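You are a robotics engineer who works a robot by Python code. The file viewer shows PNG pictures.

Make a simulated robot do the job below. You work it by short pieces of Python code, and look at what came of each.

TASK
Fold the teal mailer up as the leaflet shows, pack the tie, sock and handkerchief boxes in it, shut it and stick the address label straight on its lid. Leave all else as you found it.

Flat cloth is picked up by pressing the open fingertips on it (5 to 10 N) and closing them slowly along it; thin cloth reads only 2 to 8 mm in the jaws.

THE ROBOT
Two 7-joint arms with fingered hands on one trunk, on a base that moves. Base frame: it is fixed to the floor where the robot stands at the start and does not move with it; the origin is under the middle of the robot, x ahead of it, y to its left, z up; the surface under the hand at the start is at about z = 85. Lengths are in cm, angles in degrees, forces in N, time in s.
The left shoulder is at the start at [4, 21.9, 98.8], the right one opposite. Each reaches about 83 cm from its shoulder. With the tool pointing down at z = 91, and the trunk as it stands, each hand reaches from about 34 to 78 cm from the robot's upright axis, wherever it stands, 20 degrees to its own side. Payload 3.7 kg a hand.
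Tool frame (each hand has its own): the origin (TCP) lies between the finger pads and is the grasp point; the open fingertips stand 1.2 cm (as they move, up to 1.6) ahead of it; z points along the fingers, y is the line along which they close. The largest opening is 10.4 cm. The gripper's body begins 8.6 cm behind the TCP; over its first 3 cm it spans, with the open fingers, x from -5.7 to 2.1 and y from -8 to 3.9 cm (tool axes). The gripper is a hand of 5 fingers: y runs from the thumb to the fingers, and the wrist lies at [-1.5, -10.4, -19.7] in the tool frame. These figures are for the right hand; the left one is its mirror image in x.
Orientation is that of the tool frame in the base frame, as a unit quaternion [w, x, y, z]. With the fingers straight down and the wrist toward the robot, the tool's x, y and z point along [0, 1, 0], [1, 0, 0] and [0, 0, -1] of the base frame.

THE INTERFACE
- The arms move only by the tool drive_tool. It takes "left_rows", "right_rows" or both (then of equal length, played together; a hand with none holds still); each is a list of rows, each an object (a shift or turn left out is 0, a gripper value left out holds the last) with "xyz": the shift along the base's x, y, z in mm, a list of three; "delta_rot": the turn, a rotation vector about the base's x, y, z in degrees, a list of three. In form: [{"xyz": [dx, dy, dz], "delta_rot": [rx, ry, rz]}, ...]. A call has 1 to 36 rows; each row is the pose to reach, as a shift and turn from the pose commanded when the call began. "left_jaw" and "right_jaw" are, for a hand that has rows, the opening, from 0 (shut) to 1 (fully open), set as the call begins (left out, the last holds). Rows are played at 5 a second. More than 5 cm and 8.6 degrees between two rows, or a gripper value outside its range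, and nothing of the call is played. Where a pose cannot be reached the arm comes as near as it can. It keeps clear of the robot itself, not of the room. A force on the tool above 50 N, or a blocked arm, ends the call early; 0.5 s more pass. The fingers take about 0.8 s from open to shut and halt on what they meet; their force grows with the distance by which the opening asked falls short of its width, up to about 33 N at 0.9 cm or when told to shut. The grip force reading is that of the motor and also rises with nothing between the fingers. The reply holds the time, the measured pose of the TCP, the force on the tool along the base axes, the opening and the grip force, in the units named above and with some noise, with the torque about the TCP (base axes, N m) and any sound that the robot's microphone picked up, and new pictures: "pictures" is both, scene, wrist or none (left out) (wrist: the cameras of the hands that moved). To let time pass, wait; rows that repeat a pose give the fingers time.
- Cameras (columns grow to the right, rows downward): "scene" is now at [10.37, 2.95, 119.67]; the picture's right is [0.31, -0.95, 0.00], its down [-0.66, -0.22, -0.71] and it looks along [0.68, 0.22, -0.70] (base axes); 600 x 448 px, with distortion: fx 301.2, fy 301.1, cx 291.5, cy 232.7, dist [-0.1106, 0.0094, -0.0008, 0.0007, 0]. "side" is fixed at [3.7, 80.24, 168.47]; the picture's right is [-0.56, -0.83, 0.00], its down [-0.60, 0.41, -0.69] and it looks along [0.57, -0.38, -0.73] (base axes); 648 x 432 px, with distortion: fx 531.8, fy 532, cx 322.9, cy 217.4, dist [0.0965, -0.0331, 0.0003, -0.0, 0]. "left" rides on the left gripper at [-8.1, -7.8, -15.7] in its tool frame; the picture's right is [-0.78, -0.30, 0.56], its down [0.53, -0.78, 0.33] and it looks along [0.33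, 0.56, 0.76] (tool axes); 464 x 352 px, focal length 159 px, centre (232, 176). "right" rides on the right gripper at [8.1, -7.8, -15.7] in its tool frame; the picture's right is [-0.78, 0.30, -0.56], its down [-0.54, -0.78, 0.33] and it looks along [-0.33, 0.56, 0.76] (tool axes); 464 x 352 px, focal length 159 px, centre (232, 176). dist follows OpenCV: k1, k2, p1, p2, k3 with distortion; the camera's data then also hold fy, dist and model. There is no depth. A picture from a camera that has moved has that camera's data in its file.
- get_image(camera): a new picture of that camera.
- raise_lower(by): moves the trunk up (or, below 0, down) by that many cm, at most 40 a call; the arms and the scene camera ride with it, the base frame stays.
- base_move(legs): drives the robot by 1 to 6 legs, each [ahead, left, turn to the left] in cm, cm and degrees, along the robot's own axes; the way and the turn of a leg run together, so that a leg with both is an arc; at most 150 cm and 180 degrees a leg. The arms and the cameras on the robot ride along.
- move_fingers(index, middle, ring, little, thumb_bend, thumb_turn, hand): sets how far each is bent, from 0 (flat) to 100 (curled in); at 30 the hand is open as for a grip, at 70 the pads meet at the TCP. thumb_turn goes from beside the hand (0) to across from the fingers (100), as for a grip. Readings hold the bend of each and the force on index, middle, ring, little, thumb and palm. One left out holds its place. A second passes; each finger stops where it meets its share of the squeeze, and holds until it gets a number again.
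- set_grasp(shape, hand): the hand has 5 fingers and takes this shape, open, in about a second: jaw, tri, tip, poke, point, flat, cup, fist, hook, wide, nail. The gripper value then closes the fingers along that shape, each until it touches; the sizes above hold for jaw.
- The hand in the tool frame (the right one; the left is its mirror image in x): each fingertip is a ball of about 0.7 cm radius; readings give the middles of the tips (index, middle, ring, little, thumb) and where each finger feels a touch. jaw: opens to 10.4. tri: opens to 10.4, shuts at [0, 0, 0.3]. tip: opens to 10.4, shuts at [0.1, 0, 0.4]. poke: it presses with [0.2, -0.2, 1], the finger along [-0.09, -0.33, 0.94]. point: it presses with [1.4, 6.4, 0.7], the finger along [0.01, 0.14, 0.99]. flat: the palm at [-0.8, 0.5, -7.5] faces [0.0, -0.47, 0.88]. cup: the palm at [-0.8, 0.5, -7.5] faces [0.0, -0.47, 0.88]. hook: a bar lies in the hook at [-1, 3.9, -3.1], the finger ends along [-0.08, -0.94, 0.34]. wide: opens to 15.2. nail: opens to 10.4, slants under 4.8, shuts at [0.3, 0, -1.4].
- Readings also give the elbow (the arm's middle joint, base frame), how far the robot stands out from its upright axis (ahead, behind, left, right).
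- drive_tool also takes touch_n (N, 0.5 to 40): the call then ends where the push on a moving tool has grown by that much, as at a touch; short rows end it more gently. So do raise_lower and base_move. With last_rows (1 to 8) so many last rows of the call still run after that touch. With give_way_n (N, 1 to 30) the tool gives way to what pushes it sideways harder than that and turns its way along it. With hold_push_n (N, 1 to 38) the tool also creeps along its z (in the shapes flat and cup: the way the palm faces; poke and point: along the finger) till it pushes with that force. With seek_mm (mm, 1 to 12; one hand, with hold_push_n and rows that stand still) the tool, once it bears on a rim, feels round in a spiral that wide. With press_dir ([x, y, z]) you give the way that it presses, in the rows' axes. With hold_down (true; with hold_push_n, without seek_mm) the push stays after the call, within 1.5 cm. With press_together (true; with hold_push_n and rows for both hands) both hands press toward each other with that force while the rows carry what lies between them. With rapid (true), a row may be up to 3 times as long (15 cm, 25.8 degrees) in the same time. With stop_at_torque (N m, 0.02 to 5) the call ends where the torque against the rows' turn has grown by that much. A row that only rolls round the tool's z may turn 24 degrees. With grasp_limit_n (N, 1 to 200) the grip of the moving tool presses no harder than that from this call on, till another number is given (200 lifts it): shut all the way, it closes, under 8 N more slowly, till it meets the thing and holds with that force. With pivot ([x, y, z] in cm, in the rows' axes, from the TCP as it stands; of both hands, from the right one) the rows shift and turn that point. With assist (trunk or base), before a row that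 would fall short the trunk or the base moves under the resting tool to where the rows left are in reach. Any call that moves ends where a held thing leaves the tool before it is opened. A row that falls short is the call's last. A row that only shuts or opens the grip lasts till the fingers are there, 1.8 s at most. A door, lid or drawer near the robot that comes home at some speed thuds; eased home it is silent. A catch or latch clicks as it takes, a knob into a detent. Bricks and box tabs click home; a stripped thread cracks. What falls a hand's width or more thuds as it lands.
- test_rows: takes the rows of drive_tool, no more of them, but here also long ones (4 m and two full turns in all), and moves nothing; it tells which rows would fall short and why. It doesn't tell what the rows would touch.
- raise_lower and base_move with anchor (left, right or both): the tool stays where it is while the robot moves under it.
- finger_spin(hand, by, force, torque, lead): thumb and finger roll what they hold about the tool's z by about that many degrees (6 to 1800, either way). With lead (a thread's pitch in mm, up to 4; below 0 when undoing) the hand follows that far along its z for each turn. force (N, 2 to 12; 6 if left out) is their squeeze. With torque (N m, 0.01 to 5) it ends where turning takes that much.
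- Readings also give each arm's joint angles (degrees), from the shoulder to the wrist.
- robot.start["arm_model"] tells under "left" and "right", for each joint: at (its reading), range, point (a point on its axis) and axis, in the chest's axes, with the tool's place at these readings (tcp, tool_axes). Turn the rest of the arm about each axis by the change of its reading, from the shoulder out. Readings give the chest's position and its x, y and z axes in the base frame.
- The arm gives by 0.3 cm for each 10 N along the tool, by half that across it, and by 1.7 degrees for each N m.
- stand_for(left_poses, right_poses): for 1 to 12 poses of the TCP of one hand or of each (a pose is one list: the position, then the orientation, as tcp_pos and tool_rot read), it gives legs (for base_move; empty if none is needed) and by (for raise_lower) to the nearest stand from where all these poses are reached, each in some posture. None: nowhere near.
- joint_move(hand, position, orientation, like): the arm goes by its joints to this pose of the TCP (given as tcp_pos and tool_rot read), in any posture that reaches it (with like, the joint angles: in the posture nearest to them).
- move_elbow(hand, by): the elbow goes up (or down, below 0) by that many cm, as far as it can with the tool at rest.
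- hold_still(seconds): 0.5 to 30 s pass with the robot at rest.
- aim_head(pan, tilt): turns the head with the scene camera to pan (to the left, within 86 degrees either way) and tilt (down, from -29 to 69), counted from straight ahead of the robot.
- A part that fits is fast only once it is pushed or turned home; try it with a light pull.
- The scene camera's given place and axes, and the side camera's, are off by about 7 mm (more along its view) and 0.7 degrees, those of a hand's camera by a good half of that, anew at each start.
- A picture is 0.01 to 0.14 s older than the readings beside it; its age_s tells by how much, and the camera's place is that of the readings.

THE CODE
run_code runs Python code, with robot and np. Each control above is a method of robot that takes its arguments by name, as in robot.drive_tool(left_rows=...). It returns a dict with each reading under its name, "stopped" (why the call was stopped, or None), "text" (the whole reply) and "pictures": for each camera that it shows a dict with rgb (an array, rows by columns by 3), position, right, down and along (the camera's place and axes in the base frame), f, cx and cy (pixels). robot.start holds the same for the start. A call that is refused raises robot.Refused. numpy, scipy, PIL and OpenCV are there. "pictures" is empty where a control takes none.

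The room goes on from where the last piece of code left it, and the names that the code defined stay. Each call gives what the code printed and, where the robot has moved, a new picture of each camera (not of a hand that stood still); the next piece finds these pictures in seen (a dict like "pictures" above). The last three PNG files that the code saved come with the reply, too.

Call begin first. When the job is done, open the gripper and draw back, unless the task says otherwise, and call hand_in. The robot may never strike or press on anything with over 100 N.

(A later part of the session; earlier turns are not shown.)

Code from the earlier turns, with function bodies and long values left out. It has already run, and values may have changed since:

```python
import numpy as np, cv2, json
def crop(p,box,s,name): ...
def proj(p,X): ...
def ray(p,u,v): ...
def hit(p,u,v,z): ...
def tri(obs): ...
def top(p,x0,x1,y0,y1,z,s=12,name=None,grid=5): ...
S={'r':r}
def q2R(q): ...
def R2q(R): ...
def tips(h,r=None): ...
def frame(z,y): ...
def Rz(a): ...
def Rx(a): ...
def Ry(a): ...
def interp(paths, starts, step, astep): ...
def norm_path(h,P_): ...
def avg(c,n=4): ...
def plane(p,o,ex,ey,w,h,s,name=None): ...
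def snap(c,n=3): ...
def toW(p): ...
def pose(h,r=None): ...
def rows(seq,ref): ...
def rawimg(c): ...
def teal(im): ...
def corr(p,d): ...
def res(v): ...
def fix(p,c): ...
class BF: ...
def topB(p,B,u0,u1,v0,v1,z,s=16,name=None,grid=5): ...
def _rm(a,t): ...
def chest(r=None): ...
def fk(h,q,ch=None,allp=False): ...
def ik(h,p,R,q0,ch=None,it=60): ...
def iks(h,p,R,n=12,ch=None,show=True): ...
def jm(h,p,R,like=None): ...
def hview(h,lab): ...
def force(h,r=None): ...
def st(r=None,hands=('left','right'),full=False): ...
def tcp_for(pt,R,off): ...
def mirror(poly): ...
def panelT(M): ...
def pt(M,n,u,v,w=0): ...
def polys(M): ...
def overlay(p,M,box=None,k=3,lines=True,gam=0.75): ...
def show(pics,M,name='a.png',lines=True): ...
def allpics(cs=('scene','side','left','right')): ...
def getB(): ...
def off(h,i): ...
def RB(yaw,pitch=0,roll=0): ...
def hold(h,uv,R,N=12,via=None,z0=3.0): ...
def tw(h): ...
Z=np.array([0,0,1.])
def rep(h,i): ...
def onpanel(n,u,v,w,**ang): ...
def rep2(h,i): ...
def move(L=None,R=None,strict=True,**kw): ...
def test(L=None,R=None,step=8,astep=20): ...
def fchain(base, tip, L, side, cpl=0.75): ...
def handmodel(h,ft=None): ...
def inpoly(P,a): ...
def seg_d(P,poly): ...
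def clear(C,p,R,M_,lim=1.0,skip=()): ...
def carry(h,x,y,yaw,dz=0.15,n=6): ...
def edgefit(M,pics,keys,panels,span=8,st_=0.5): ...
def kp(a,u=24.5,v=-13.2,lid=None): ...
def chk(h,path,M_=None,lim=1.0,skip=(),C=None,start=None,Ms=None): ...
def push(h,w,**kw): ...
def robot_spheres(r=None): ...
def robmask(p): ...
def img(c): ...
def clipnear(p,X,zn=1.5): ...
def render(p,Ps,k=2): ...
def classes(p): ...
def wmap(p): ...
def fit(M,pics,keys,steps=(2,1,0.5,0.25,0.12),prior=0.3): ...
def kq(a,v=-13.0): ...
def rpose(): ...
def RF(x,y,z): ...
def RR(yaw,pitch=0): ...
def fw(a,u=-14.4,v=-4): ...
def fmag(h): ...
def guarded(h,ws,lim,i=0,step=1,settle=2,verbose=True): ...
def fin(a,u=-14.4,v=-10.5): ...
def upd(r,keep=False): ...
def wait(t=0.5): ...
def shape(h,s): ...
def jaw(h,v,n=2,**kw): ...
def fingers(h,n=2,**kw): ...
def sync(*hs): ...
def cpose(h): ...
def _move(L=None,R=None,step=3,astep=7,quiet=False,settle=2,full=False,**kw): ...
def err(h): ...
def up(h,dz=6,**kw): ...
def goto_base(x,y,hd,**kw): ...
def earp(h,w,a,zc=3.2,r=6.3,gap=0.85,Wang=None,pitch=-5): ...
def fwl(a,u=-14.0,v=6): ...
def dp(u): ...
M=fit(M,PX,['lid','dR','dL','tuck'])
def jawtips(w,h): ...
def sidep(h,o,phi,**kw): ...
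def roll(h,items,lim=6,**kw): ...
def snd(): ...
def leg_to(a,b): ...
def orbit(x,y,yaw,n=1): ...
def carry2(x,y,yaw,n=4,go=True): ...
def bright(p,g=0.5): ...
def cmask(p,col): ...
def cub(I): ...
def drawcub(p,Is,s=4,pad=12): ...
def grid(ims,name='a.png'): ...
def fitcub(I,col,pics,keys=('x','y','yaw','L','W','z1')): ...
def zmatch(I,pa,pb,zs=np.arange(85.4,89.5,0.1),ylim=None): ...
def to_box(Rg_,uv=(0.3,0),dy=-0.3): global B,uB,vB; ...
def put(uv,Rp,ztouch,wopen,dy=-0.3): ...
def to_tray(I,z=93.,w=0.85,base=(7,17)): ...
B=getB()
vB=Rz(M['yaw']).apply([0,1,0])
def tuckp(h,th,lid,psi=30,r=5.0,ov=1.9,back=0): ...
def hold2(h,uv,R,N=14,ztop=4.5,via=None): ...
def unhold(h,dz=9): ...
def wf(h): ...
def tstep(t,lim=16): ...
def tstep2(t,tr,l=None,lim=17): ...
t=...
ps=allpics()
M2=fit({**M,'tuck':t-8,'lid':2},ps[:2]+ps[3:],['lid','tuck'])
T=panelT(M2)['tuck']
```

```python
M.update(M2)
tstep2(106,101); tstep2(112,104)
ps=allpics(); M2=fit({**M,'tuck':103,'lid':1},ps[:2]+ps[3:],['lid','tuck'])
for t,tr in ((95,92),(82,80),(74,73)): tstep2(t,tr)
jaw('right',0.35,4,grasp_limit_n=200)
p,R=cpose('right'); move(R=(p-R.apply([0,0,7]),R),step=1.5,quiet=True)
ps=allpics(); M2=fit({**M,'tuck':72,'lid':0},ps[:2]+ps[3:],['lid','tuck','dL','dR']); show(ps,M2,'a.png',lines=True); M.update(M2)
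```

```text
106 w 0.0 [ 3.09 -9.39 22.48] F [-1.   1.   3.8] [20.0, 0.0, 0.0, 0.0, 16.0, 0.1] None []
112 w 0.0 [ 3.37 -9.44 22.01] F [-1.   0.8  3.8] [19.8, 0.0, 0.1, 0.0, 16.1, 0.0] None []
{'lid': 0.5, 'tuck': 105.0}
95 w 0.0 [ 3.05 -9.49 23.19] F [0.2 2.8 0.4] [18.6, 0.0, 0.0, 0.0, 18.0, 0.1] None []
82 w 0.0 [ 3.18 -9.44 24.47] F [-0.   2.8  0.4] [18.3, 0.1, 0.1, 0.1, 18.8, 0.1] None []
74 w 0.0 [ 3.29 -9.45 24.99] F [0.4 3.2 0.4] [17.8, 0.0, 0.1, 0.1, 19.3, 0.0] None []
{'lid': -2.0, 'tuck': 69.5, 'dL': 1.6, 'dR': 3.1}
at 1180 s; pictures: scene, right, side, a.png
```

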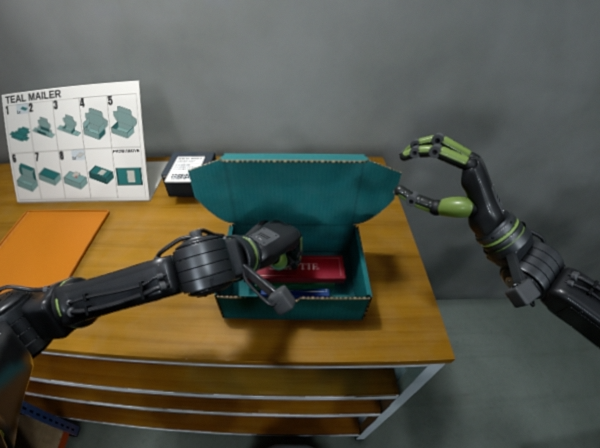

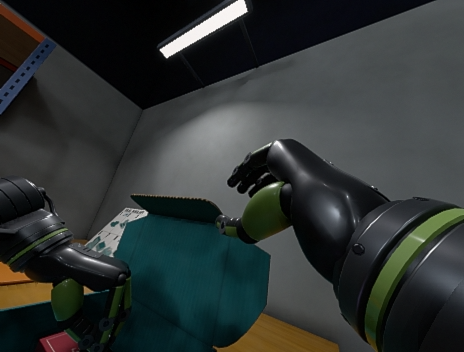

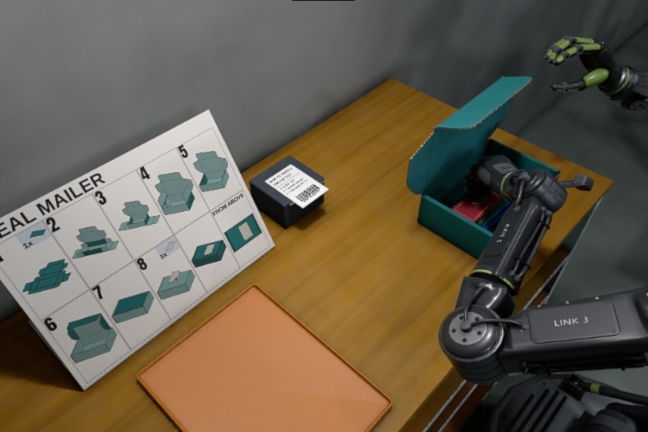

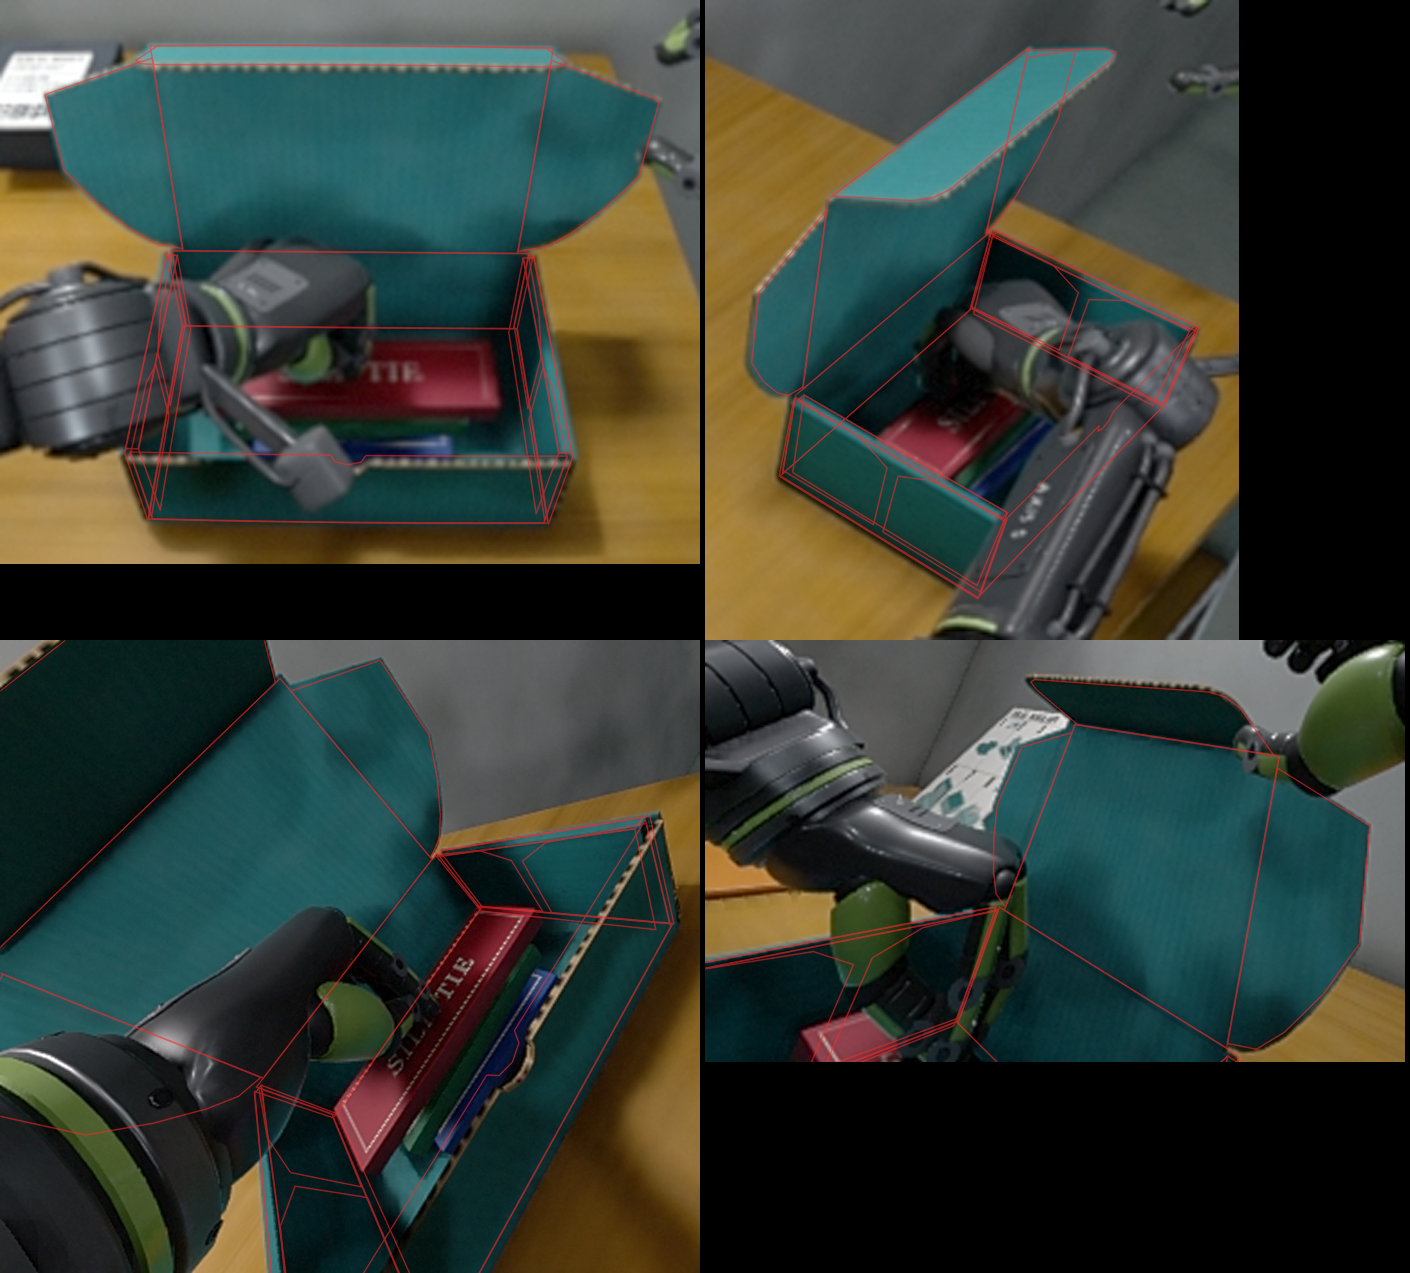

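```python
move(R=(np.array([54,-33,106.]),RB(85,30)),quiet=True)
fingers('right',index=0,middle=100,ring=100,little=100,thumb_bend=100,thumb_turn=100)
OI={'right':off('right',0)}
def dustp(h,d,lid,s=6.6,t=5.0,w=-0.88,yaw=88,pitch=25):
    sg=-1 if h=='right' else 1; n='dR' if h=='right' else 'dL'
    P=onpanel(n,16+s,sg*(11.65+t),w,**{n:d,'lid':lid}); R=RB(-sg*yaw,pitch)
    return (tcp_for(P,R,OI[h]),R)
lid0=M['lid']; DS=[15,30,45,60,75,90,105,115,125]; LA=[8,14,11,8,5,2,0,-1,-2]
st0=dustp('right',M['dR'],lid0,w=-2.0); pre=(st0[0]-vB*6,st0[1])
path=[pre,st0]+[dustp('right',d,lid0+a) for d,a in zip(DS,LA)]
print(test(R=path))
chk('right',path,lim=1.2,Ms=[dict(dR=M['dR'],lid=lid0)]*2+[dict(dR=d,lid=lid0+a) for d,a in zip(DS,LA)])
print(clear(handmodel('left'),*pose('left'),{**M,'dR':130,'lid':12},3,skip=('base',)))
```

```text
[[1.21, 9.6, -2.34], [-1.06, -1.13, -5.33], [-2.4, -1.63, -5.69], [-3.32, -1.79, -5.56], [1.12, 3.61, -3.43]] [0.0, 97.0, 97.0, 93.0, 100.0, 93.0]
True
  seg 1 {'index/dR': 1.1}
  seg 2 {'index/dR': -0.0}
  seg 3 {'index/dR': -0.0}
  seg 4 {'index/dR': -0.0}
  seg 5 {'index/dR': -0.0}
  seg 6 {'index/dR': -0.0}
  seg 7 {'index/dR': -0.0}
  seg 8 {'index/dR': -0.0}
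  seg 9 {'index/dR': -0.0}
  seg 10 {'index/dR': -0.0}
[]
at 1185 s; pictures: scene, right, side
```

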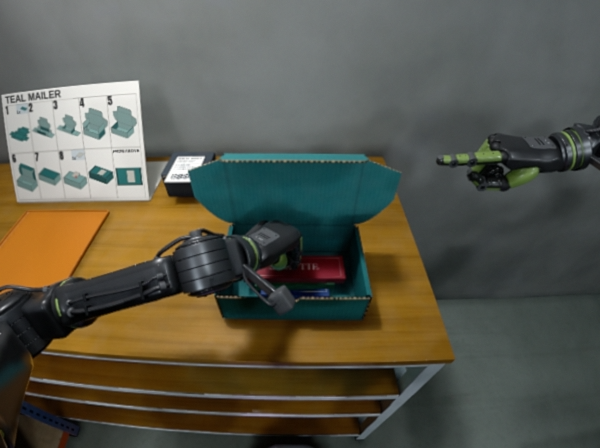

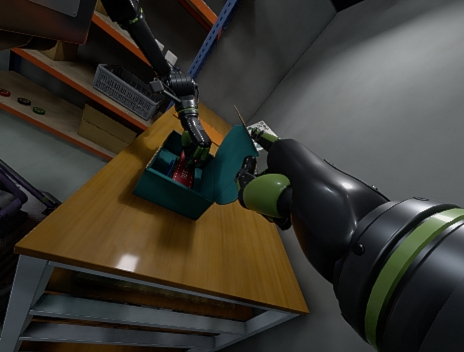

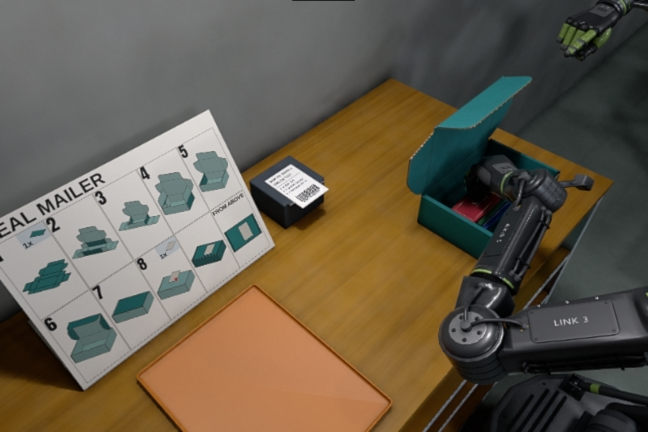

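```python
p,R=cpose('right')
move(R=[(p-vB*5,R),pre],quiet=True); move(R=st0,step=1,touch_n=2,quiet=True); rep2('right',0)
def dstep(h,d,a,lim=7,**kw):
    w=dustp(h,d,lid0+a,**kw); tgt=w[0]+w[1].apply(OI[h])
    push(h,w,step=0.7,settle=2); e=tgt-tips(h)[0]
    print(d,'err',e.round(1),end=' '); rep2(h,0); M.update({('dR' if h=='right' else 'dL'):d,'lid':lid0+a})
    return wf(h)<lim
for d,a in list(zip(DS,LA))[:4]:
    if not dstep('right',d,a): break
ps=allpics(); M2=fit(M,ps,['lid','tuck','dR']); show(ps,M2,'a.png',lines=True)
```

```text
[ 10.32 -16.94  14.51] F [ 0.5  0.3 -0.4] [0.0, 0.1, 0.1, 0.0, 0.1, 0.0] None []
15 err [ 0.   0.2 -0.1] [  7.26 -16.92  14.61] F [1.  0.4 0.4] [0.8, 0.1, 0.0, 0.0, 0.1, 0.1] None []
30 err [-0.1  0.2  0.4] [  5.43 -16.6   13.72] F [ 1.6 -0.9  0.8] [2.7, 0.0, 0.1, 0.0, 0.1, 0.0] None []
45 err [ 0.4 -0.1 -0.9] [  4.1  -15.68  15.04] F [ 3.4 -0.6 -0.3] [3.5, 0.0, 0.1, 0.0, 0.0, 0.0] None []
60 err [ 0.4  0.1 -0.9] [  3.48 -15.01  15.09] F [ 3.1 -2.4  1. ] [4.0, 0.0, 0.0, 0.0, 0.0, 0.0] None []
{'lid': 24.0, 'tuck': 65.5, 'dR': 34.5}
at 1197 s; pictures: scene, right, side, a.png
```

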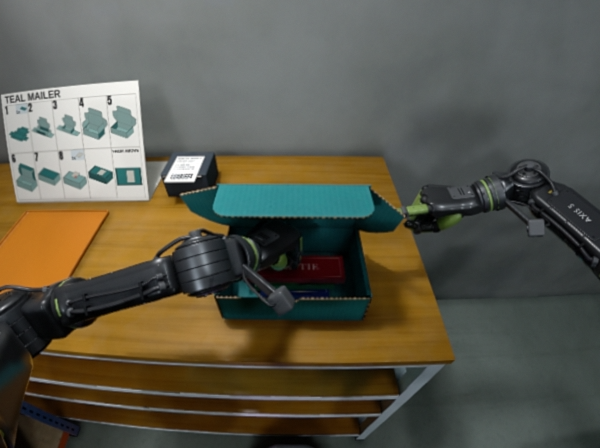

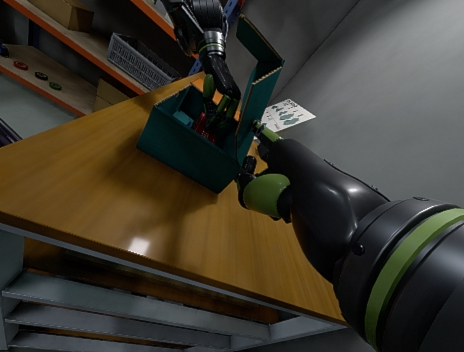

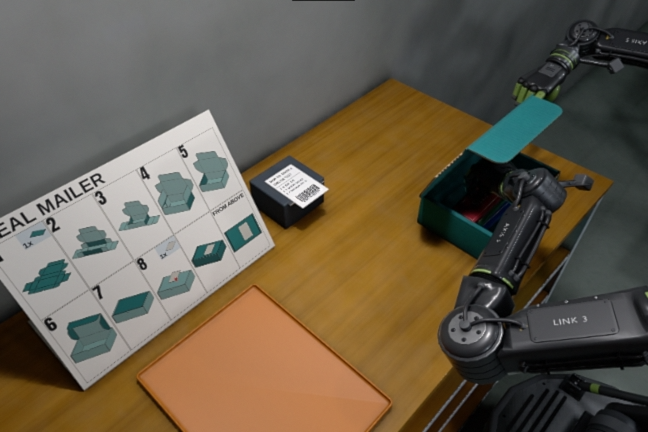

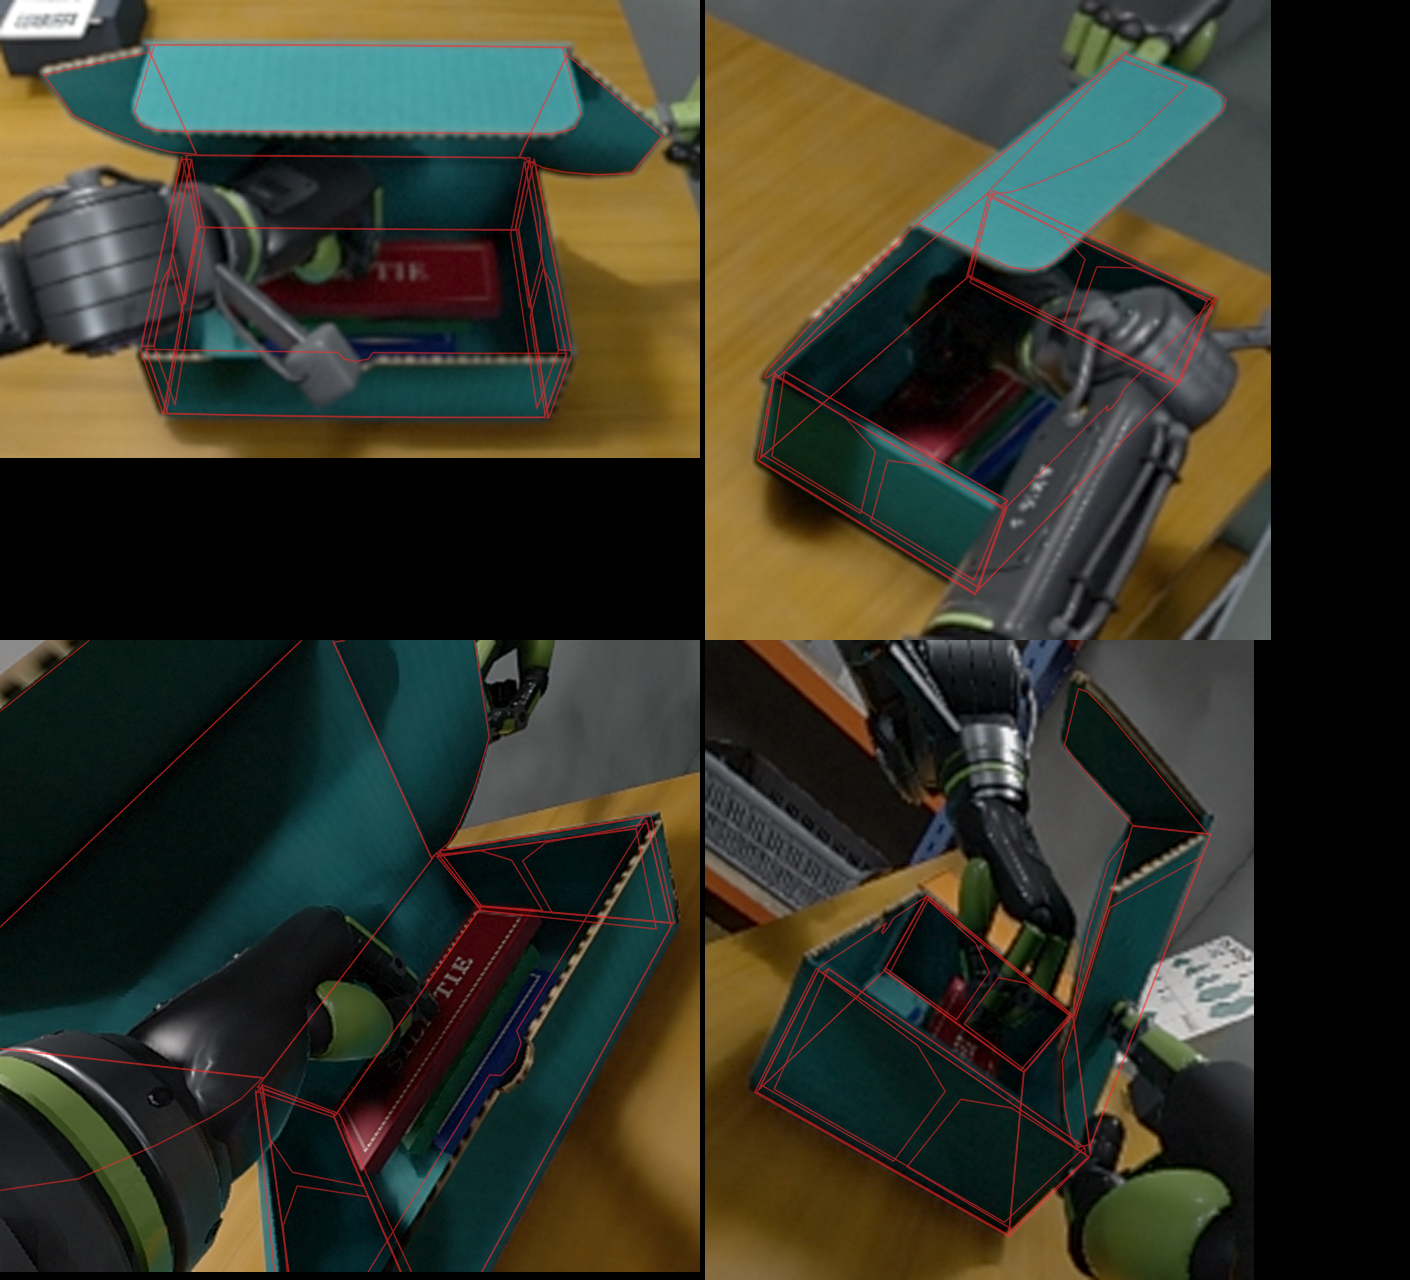

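```python
move(R=[dustp('right',30,lid0+14),dustp('right',12,lid0+8),dustp('right',3,lid0,w=-2.0)],step=1,quiet=True)
ps=allpics(); M2=fit({**M,'lid':3,'dR':12},ps,['lid','tuck','dR']); M.update(M2)
Cl=handmodel('left')
for u in (1.5,2.2):
  for yaw,pit in [(-15,0),(-15,-8),(-25,0),(-25,-8),(-35,0)]:
    R_=RB(yaw,pit); p_=tcp_for(B(u,0.5,5.5),R_,off('left',0))
    print(u,yaw,pit,clear(Cl,p_,R_,{**M,'lid':5,'dR':128},2.5,skip=('base',)),[B.inv(p_+R_.apply(off('left',i)))[0].round(1) for i in (1,2)])
```

```text
{'lid': 7.0, 'tuck': 66.5, 'dR': 17.0}
1.5 -15 0 ['index/lid 2.5', 'middle/lid 1.7', 'ring/lid 1.6', 'little/lid 1.8', 'palm/lid 1.5'] [np.float64(1.9), np.float64(2.7)]
1.5 -15 -8 ['middle/K 2.3', 'ring/K 2.4', 'index/lid 1.4', 'middle/lid 0.6', 'ring/lid 0.5', 'little/lid 0.7', 'palm/lid 0.4', 'wrist/tuck 1.0'] [np.float64(1.9), np.float64(2.7)]
1.5 -25 0 ['middle/lid 1.6', 'ring/lid 1.2', 'little/lid 1.1', 'palm/lid 0.9'] [np.float64(2.2), np.float64(3.3)]
1.5 -25 -8 ['middle/K 2.2', 'ring/K 2.0', 'little/K 2.5', 'index/lid 1.7', 'middle/lid 0.6', 'ring/lid 0.2', 'little/lid 0.0', 'palm/lid -0.2', 'wrist/tuck -0.0'] [np.float64(2.2), np.float64(3.3)]
1.5 -35 0 ['ring/K 2.2', 'little/K 2.3', 'middle/lid 1.6', 'ring/lid 0.9', 'little/lid 0.5', 'palm/lid 0.3', 'wrist/tuck 1.1'] [np.float64(2.4), np.float64(3.7)]
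2.2 -15 0 ['middle/K 2.1', 'ring/K 2.3', 'index/lid 1.8', 'middle/lid 1.0', 'ring/lid 0.9', 'little/lid 1.1', 'palm/lid 0.8'] [np.float64(2.6), np.float64(3.4)]
2.2 -15 -8 ['middle/K 1.6', 'ring/K 1.7', 'index/lid 0.7', 'middle/lid -0.0', 'ring/lid -0.2', 'little/lid -0.0', 'palm/lid -0.3', 'wrist/tuck 0.3'] [np.float64(2.6), np.float64(3.4)]
2.2 -25 0 ['middle/K 2.0', 'ring/K 1.9', 'little/K 2.3', 'index/lid 2.0', 'middle/lid 0.9', 'ring/lid 0.5', 'little/lid 0.4', 'palm/lid 0.2', 'wrist/tuck 1.9'] [np.float64(2.9), np.float64(4.0)]
2.2 -25 -8 ['middle/K 1.5', 'ring/K 1.4', 'little/K 1.8', 'index/lid 1.0', 'middle/lid -0.1', 'ring/lid -0.5', 'little/lid -0.7', 'palm/lid -0.9', 'wrist/tuck -0.7'] [np.float64(2.9), np.float64(4.0)]
2.2 -35 0 ['middle/K 2.0', 'ring/K 1.6', 'little/K 1.6', 'index/lid 2.3', 'middle/lid 0.9', 'ring/lid 0.2', 'little/lid -0.2', 'palm/lid -0.4', 'wrist/tuck 0.4'] [np.float64(3.1), np.float64(4.4)]
at 1200 s; pictures: scene, right, side
```

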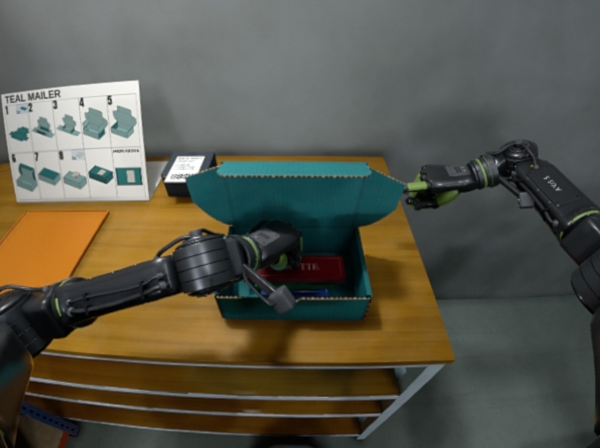

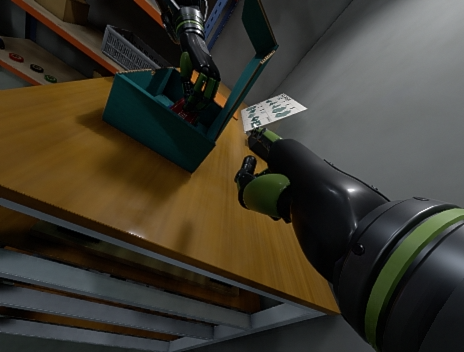

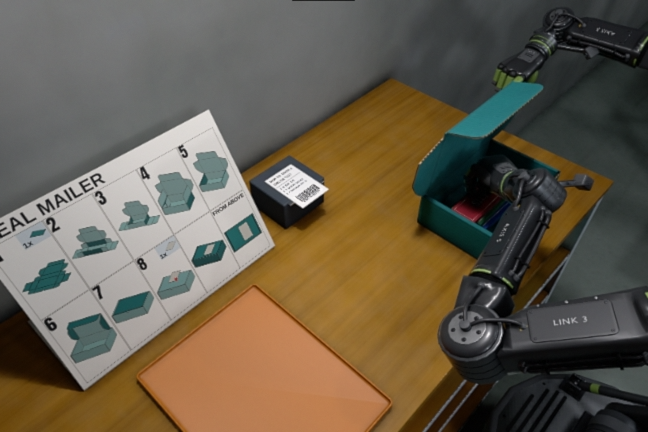

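```python
def rehold(h,uv,R,N=14,ztop=4.85):
    k={'left':'L','right':'R'}[h]; o=off(h,0)
    sync(h); p,R0=pose(h); move(**{k:(p+Z*1.8,R0)},step=0.9,quiet=True); sync(h)
    w=(tcp_for(B(uv[0],uv[1],ztop+1.7),R,o),R); chk(h,[w],lim=0.8); assert test(**{k:w})
    move(**{k:w},step=1,astep=4,quiet=True); print(force(h).round(1))
    move(**{k:(tcp_for(B(uv[0],uv[1],ztop+0.1),R,o),R)},step=0.4,touch_n=2.5,settle=0,quiet=True); assert S['r']['stopped']
    p,_=pose(h); move(**{k:(p,pose(h)[1])},hold_push_n=N,press_dir=[0,0,-1],hold_down=True,settle=8,full=True)
    print([B.inv(t).round(1).tolist() for t in tips(h)])
rehold('left',(1.8,0.0),RB(-12,-5))
ps=allpics(); M2=fit(M,ps,['lid','tuck','dR']); show(ps,M2,'a.png',lines=False); M.update(M2)
print(clear(handmodel('left'),*pose('left'),M,2,skip=('base',)))
```

```text
seg 0 {'palm/lid': 0.3, 'middle/lid': 0.5, 'ring/lid': 0.4, 'little/lid': 0.7}
[ 0.1  0.4 -0.2]
  > left_still pressing with: 14
left p [54.26 -4.79 90.71] z [-0.08  0.01 -1.  ] y [ 0.98 -0.2  -0.08] F [-0.2 -0.1 12.8] w 0.0 ff [0.1, 0.1, 0.0, 0.0, 0.0, 0.0]
   j [64.4, 19.4, -66.1, 105.9, 40.3, -93.9, 59.9] elb [ 38.  26. 102.] bend [72.0, 72.0, 71.0, 71.0, 77.0, 100.0] tips [[54.1, -5.5, 90.3], [54.5, -3.9, 90.4], [55.2, -2.2, 90.6], [55.8, -0.7, 91.9], [55.2, -4.9, 90.9]]
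[[1.7, -0.2, 5.3], [2.1, 1.3, 5.4], [2.8, 3.1, 5.6], [3.4, 4.5, 6.9], [2.8, 0.3, 5.9]]
{'lid': 7.0, 'tuck': 66.0, 'dR': 19.0}
['index/lid 1.3', 'middle/lid 0.7', 'ring/lid 0.7', 'little/lid 0.9', 'palm/lid 0.5', 'wrist/tuck 1.6']
at 1211 s; pictures: scene, left, side, a.png
```

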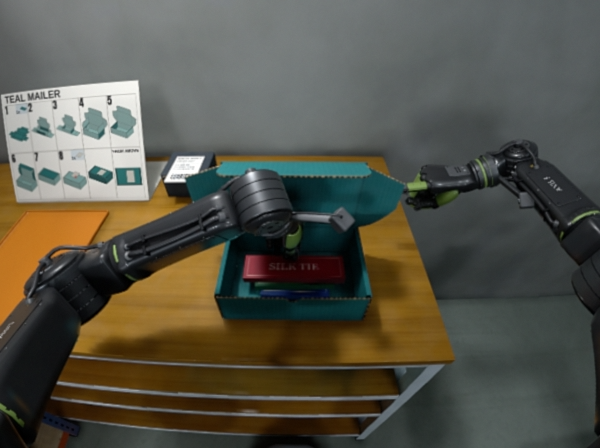

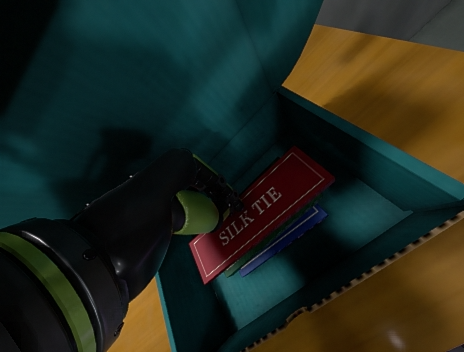

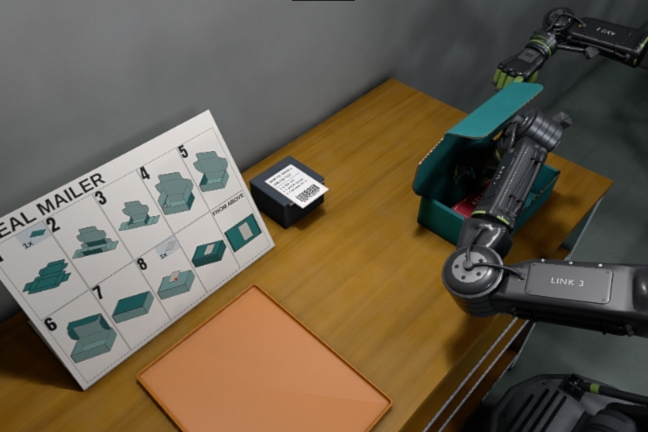

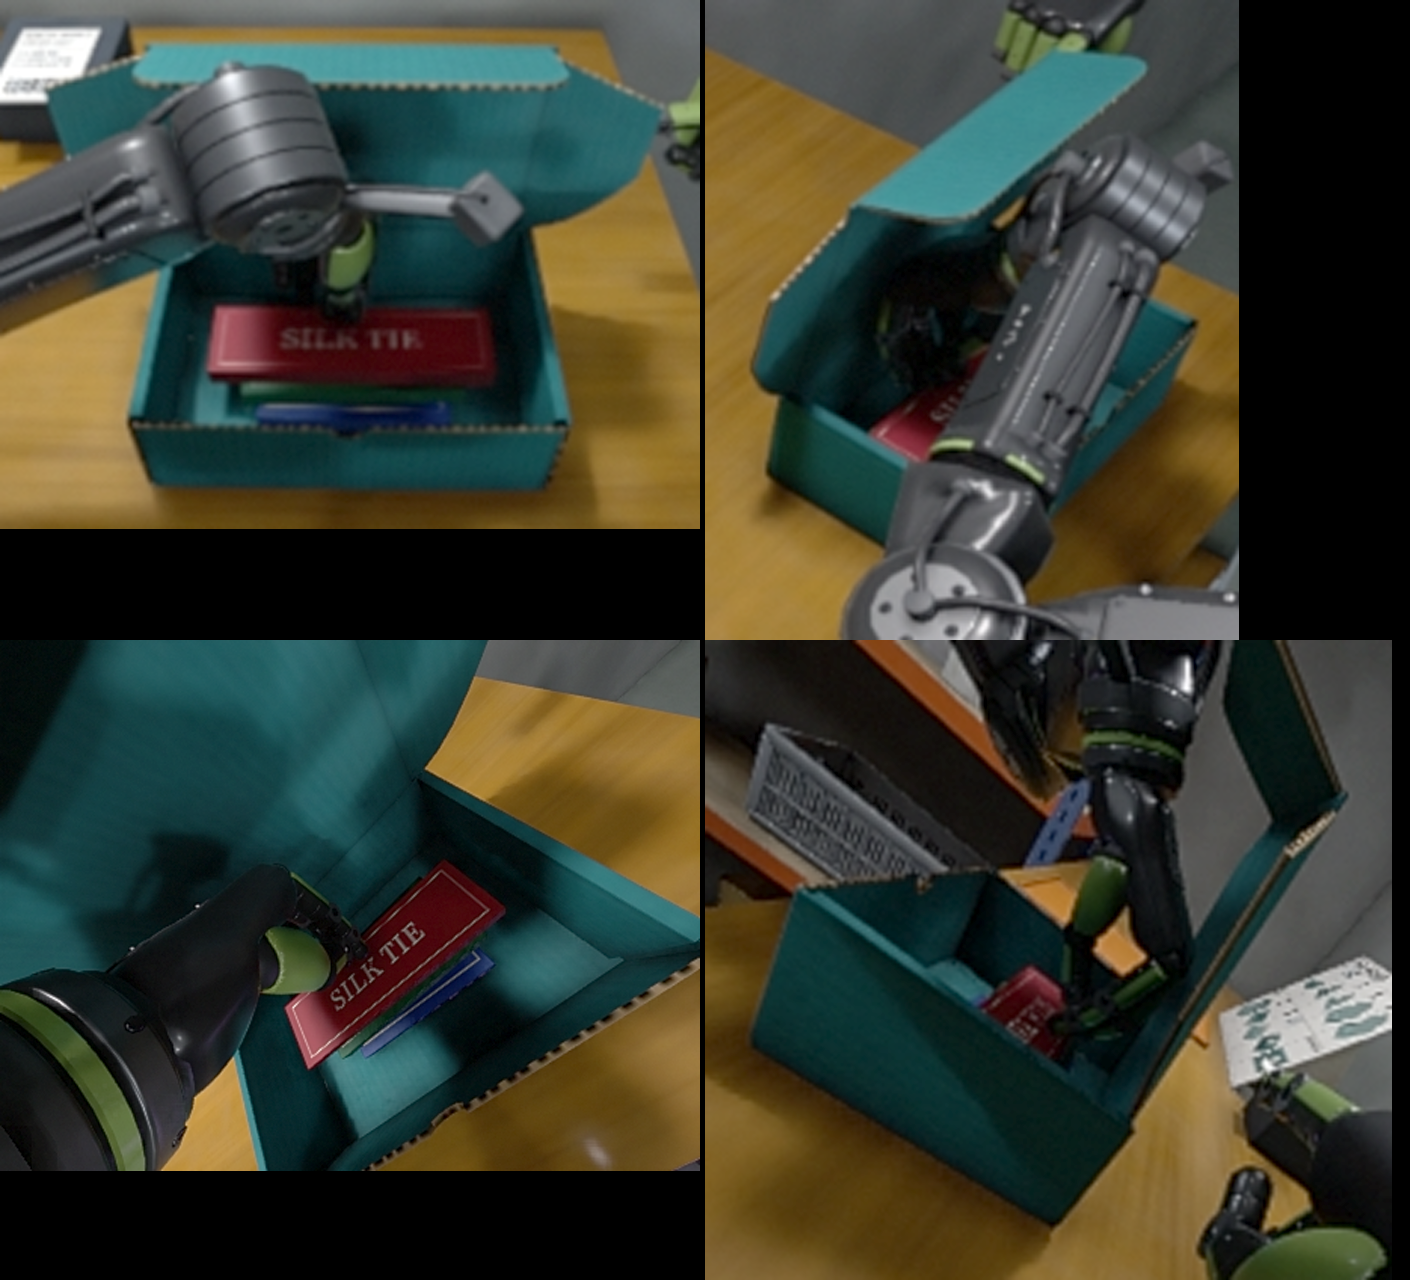

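```python
lid0=7
kw=dict(s=7.0,t=5.5)
for d,a in [(19,0),(32,4),(46,6),(60,6)]:
    if not dstep('right',d,a,**kw): break
ps=allpics(); M2=fit(M,ps,['lid','tuck','dR']); show(ps,M2,'a.png',lines=True); st(hands=('left',))
```

```text
19 err [ 0.1  0.1 -0.5] [  6.47 -17.27  15.29] F [ 0.7  0.2 -0.4] [0.7, 0.1, 0.0, 0.0, 0.1, 0.0] None []
32 err [ 0.2 -0.  -0.9] [  4.75 -16.74  15.4 ] F [ 2.1 -0.7 -0.7] [1.5, 0.0, 0.0, 0.1, 0.0, 0.0] None []
46 err [-0.1  0.  -1.3] [  3.69 -16.15  15.41] F [ 1.2 -0.9 -0.3] [2.3, 0.0, 0.0, 0.0, 0.0, 0.0] None []
60 err [ 1.2 -0.2 -1.8] [  1.38 -14.97  15.68] F [ 1.3 -1.5 -0.3] [1.9, 0.0, 0.1, 0.0, 0.0, 0.0] None []
{'lid': 10.5, 'tuck': 66.5, 'dR': 67.0}
  > left_still pressing with: 14
  > left_touch: [-, [1.18, 4.07, -8.1], -, -, -]
  > right_touch: [[2.82, 11.01, -3.88], -, -, -, -]
left p [54.25 -4.78 90.71] z [-0.08  0.01 -1.  ] y [ 0.98 -0.2  -0.08] F [-0.3 -0.4 14.5] w 0.0 ff [0.0, 1.1, 0.0, 0.0, 0.0, 0.0]
at 1217 s; pictures: scene, right, side, a.png
```

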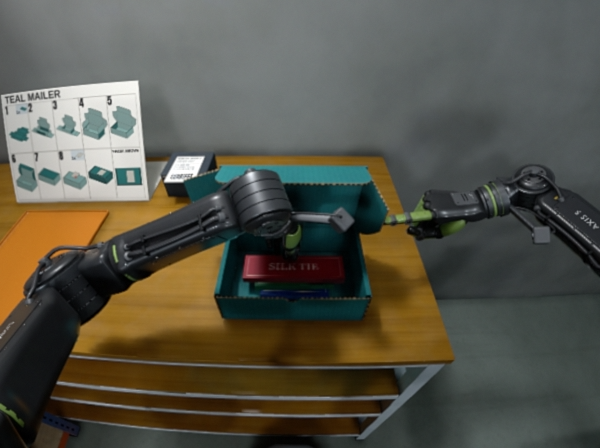

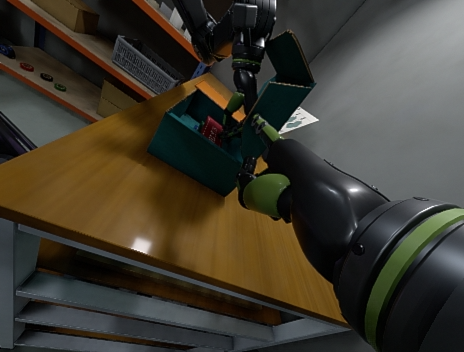

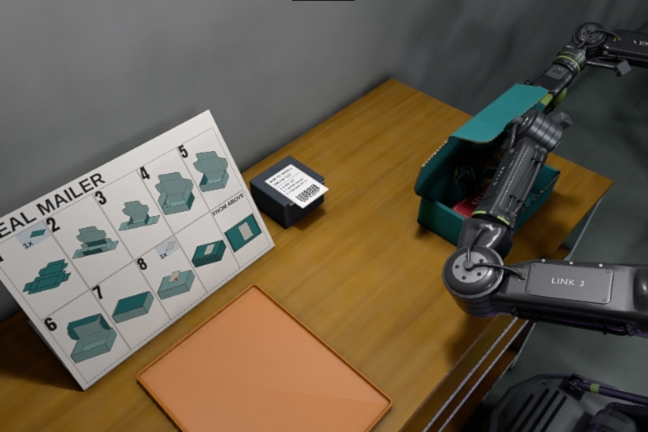

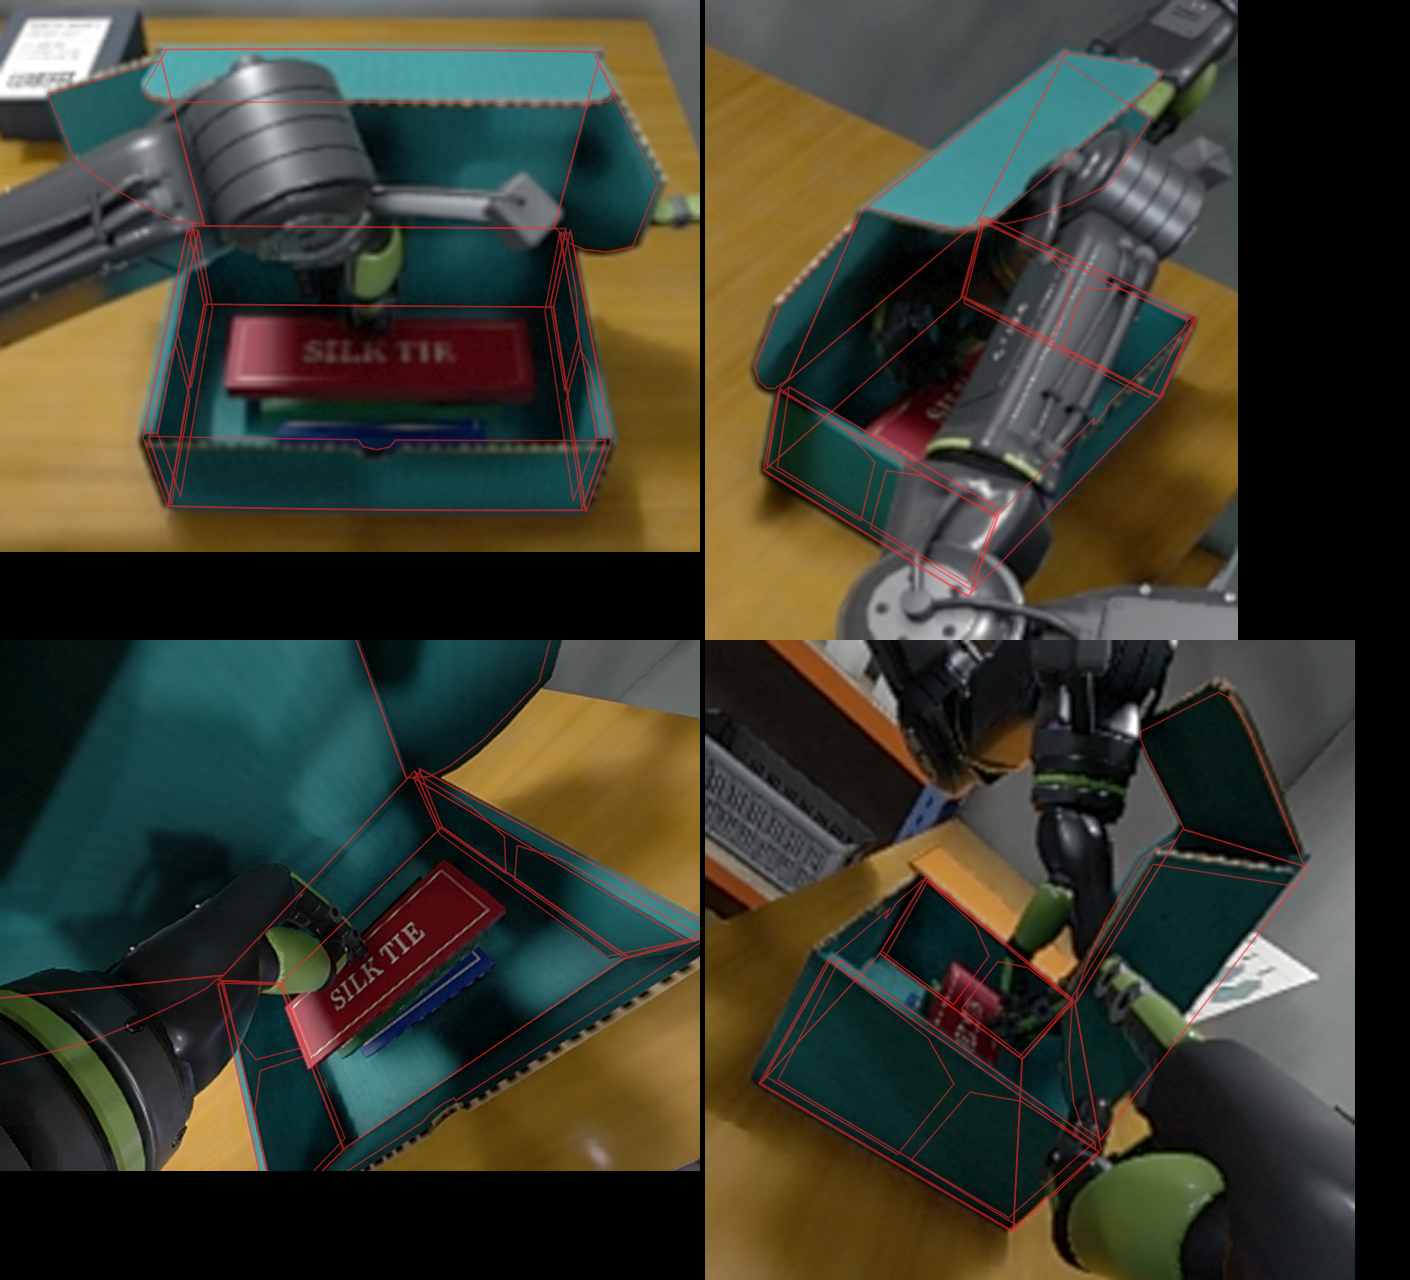

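```python
def dstep(h,d,lid,lim=7,**kw):
    OI[h]=off(h,0)
    w=dustp(h,d,lid,**kw); tgt=w[0]+w[1].apply(OI[h])
    push(h,w,step=0.7,settle=2); e=tgt-tips(h)[0]
    print(d,'err',e.round(1),OI[h].round(1),end=' '); rep2(h,0); M.update({('dR' if h=='right' else 'dL'):d,'lid':lid})
    return wf(h)<lim
kw=dict(s=8.2,t=5.4)
for d,l in [(76,10.5),(88,10),(100,9),(110,8)]:
    if not dstep('right',d,l,**kw): break
ps=allpics(); M2=fit(M,ps,['lid','tuck','dR']); show(ps,M2,'a.png',lines=True)
```

```text
76 err [-0.2  0.5  0.7] [ 2.3 10.5 -3.6] [  2.17 -14.26  14.57] F [ 1.2 -1.7 -0.4] [1.8, 0.0, 0.0, 0.1, 0.1, 0.0] None []
88 err [-1.9  0.5  1.6] [ 1.9 10.  -3.1] [  3.59 -13.19  13.65] F [-0.  -1.6  0.4] [2.1, 0.0, 0.0, 0.0, 0.0, 0.0] None []
100 err [ 1.5 -0.4 -1.2] [ 0.1  8.8 -1.7] [  0.2  -11.18  16.57] F [-0.1 -0.4 -0. ] [0.1, 0.0, 0.0, 0.0, 0.0, 0.0] None []
110 err [-0.1 -0.1 -0.8] [ 1.4  9.7 -2.5] [  2.06 -10.57  16.2 ] F [-0.7 -0.3  0.3] [0.4, 0.0, 0.0, 0.1, 0.1, 0.0] None []
{'lid': 0.5, 'tuck': 68.0, 'dR': 55.0}
at 1224 s; pictures: scene, right, side, a.png
```

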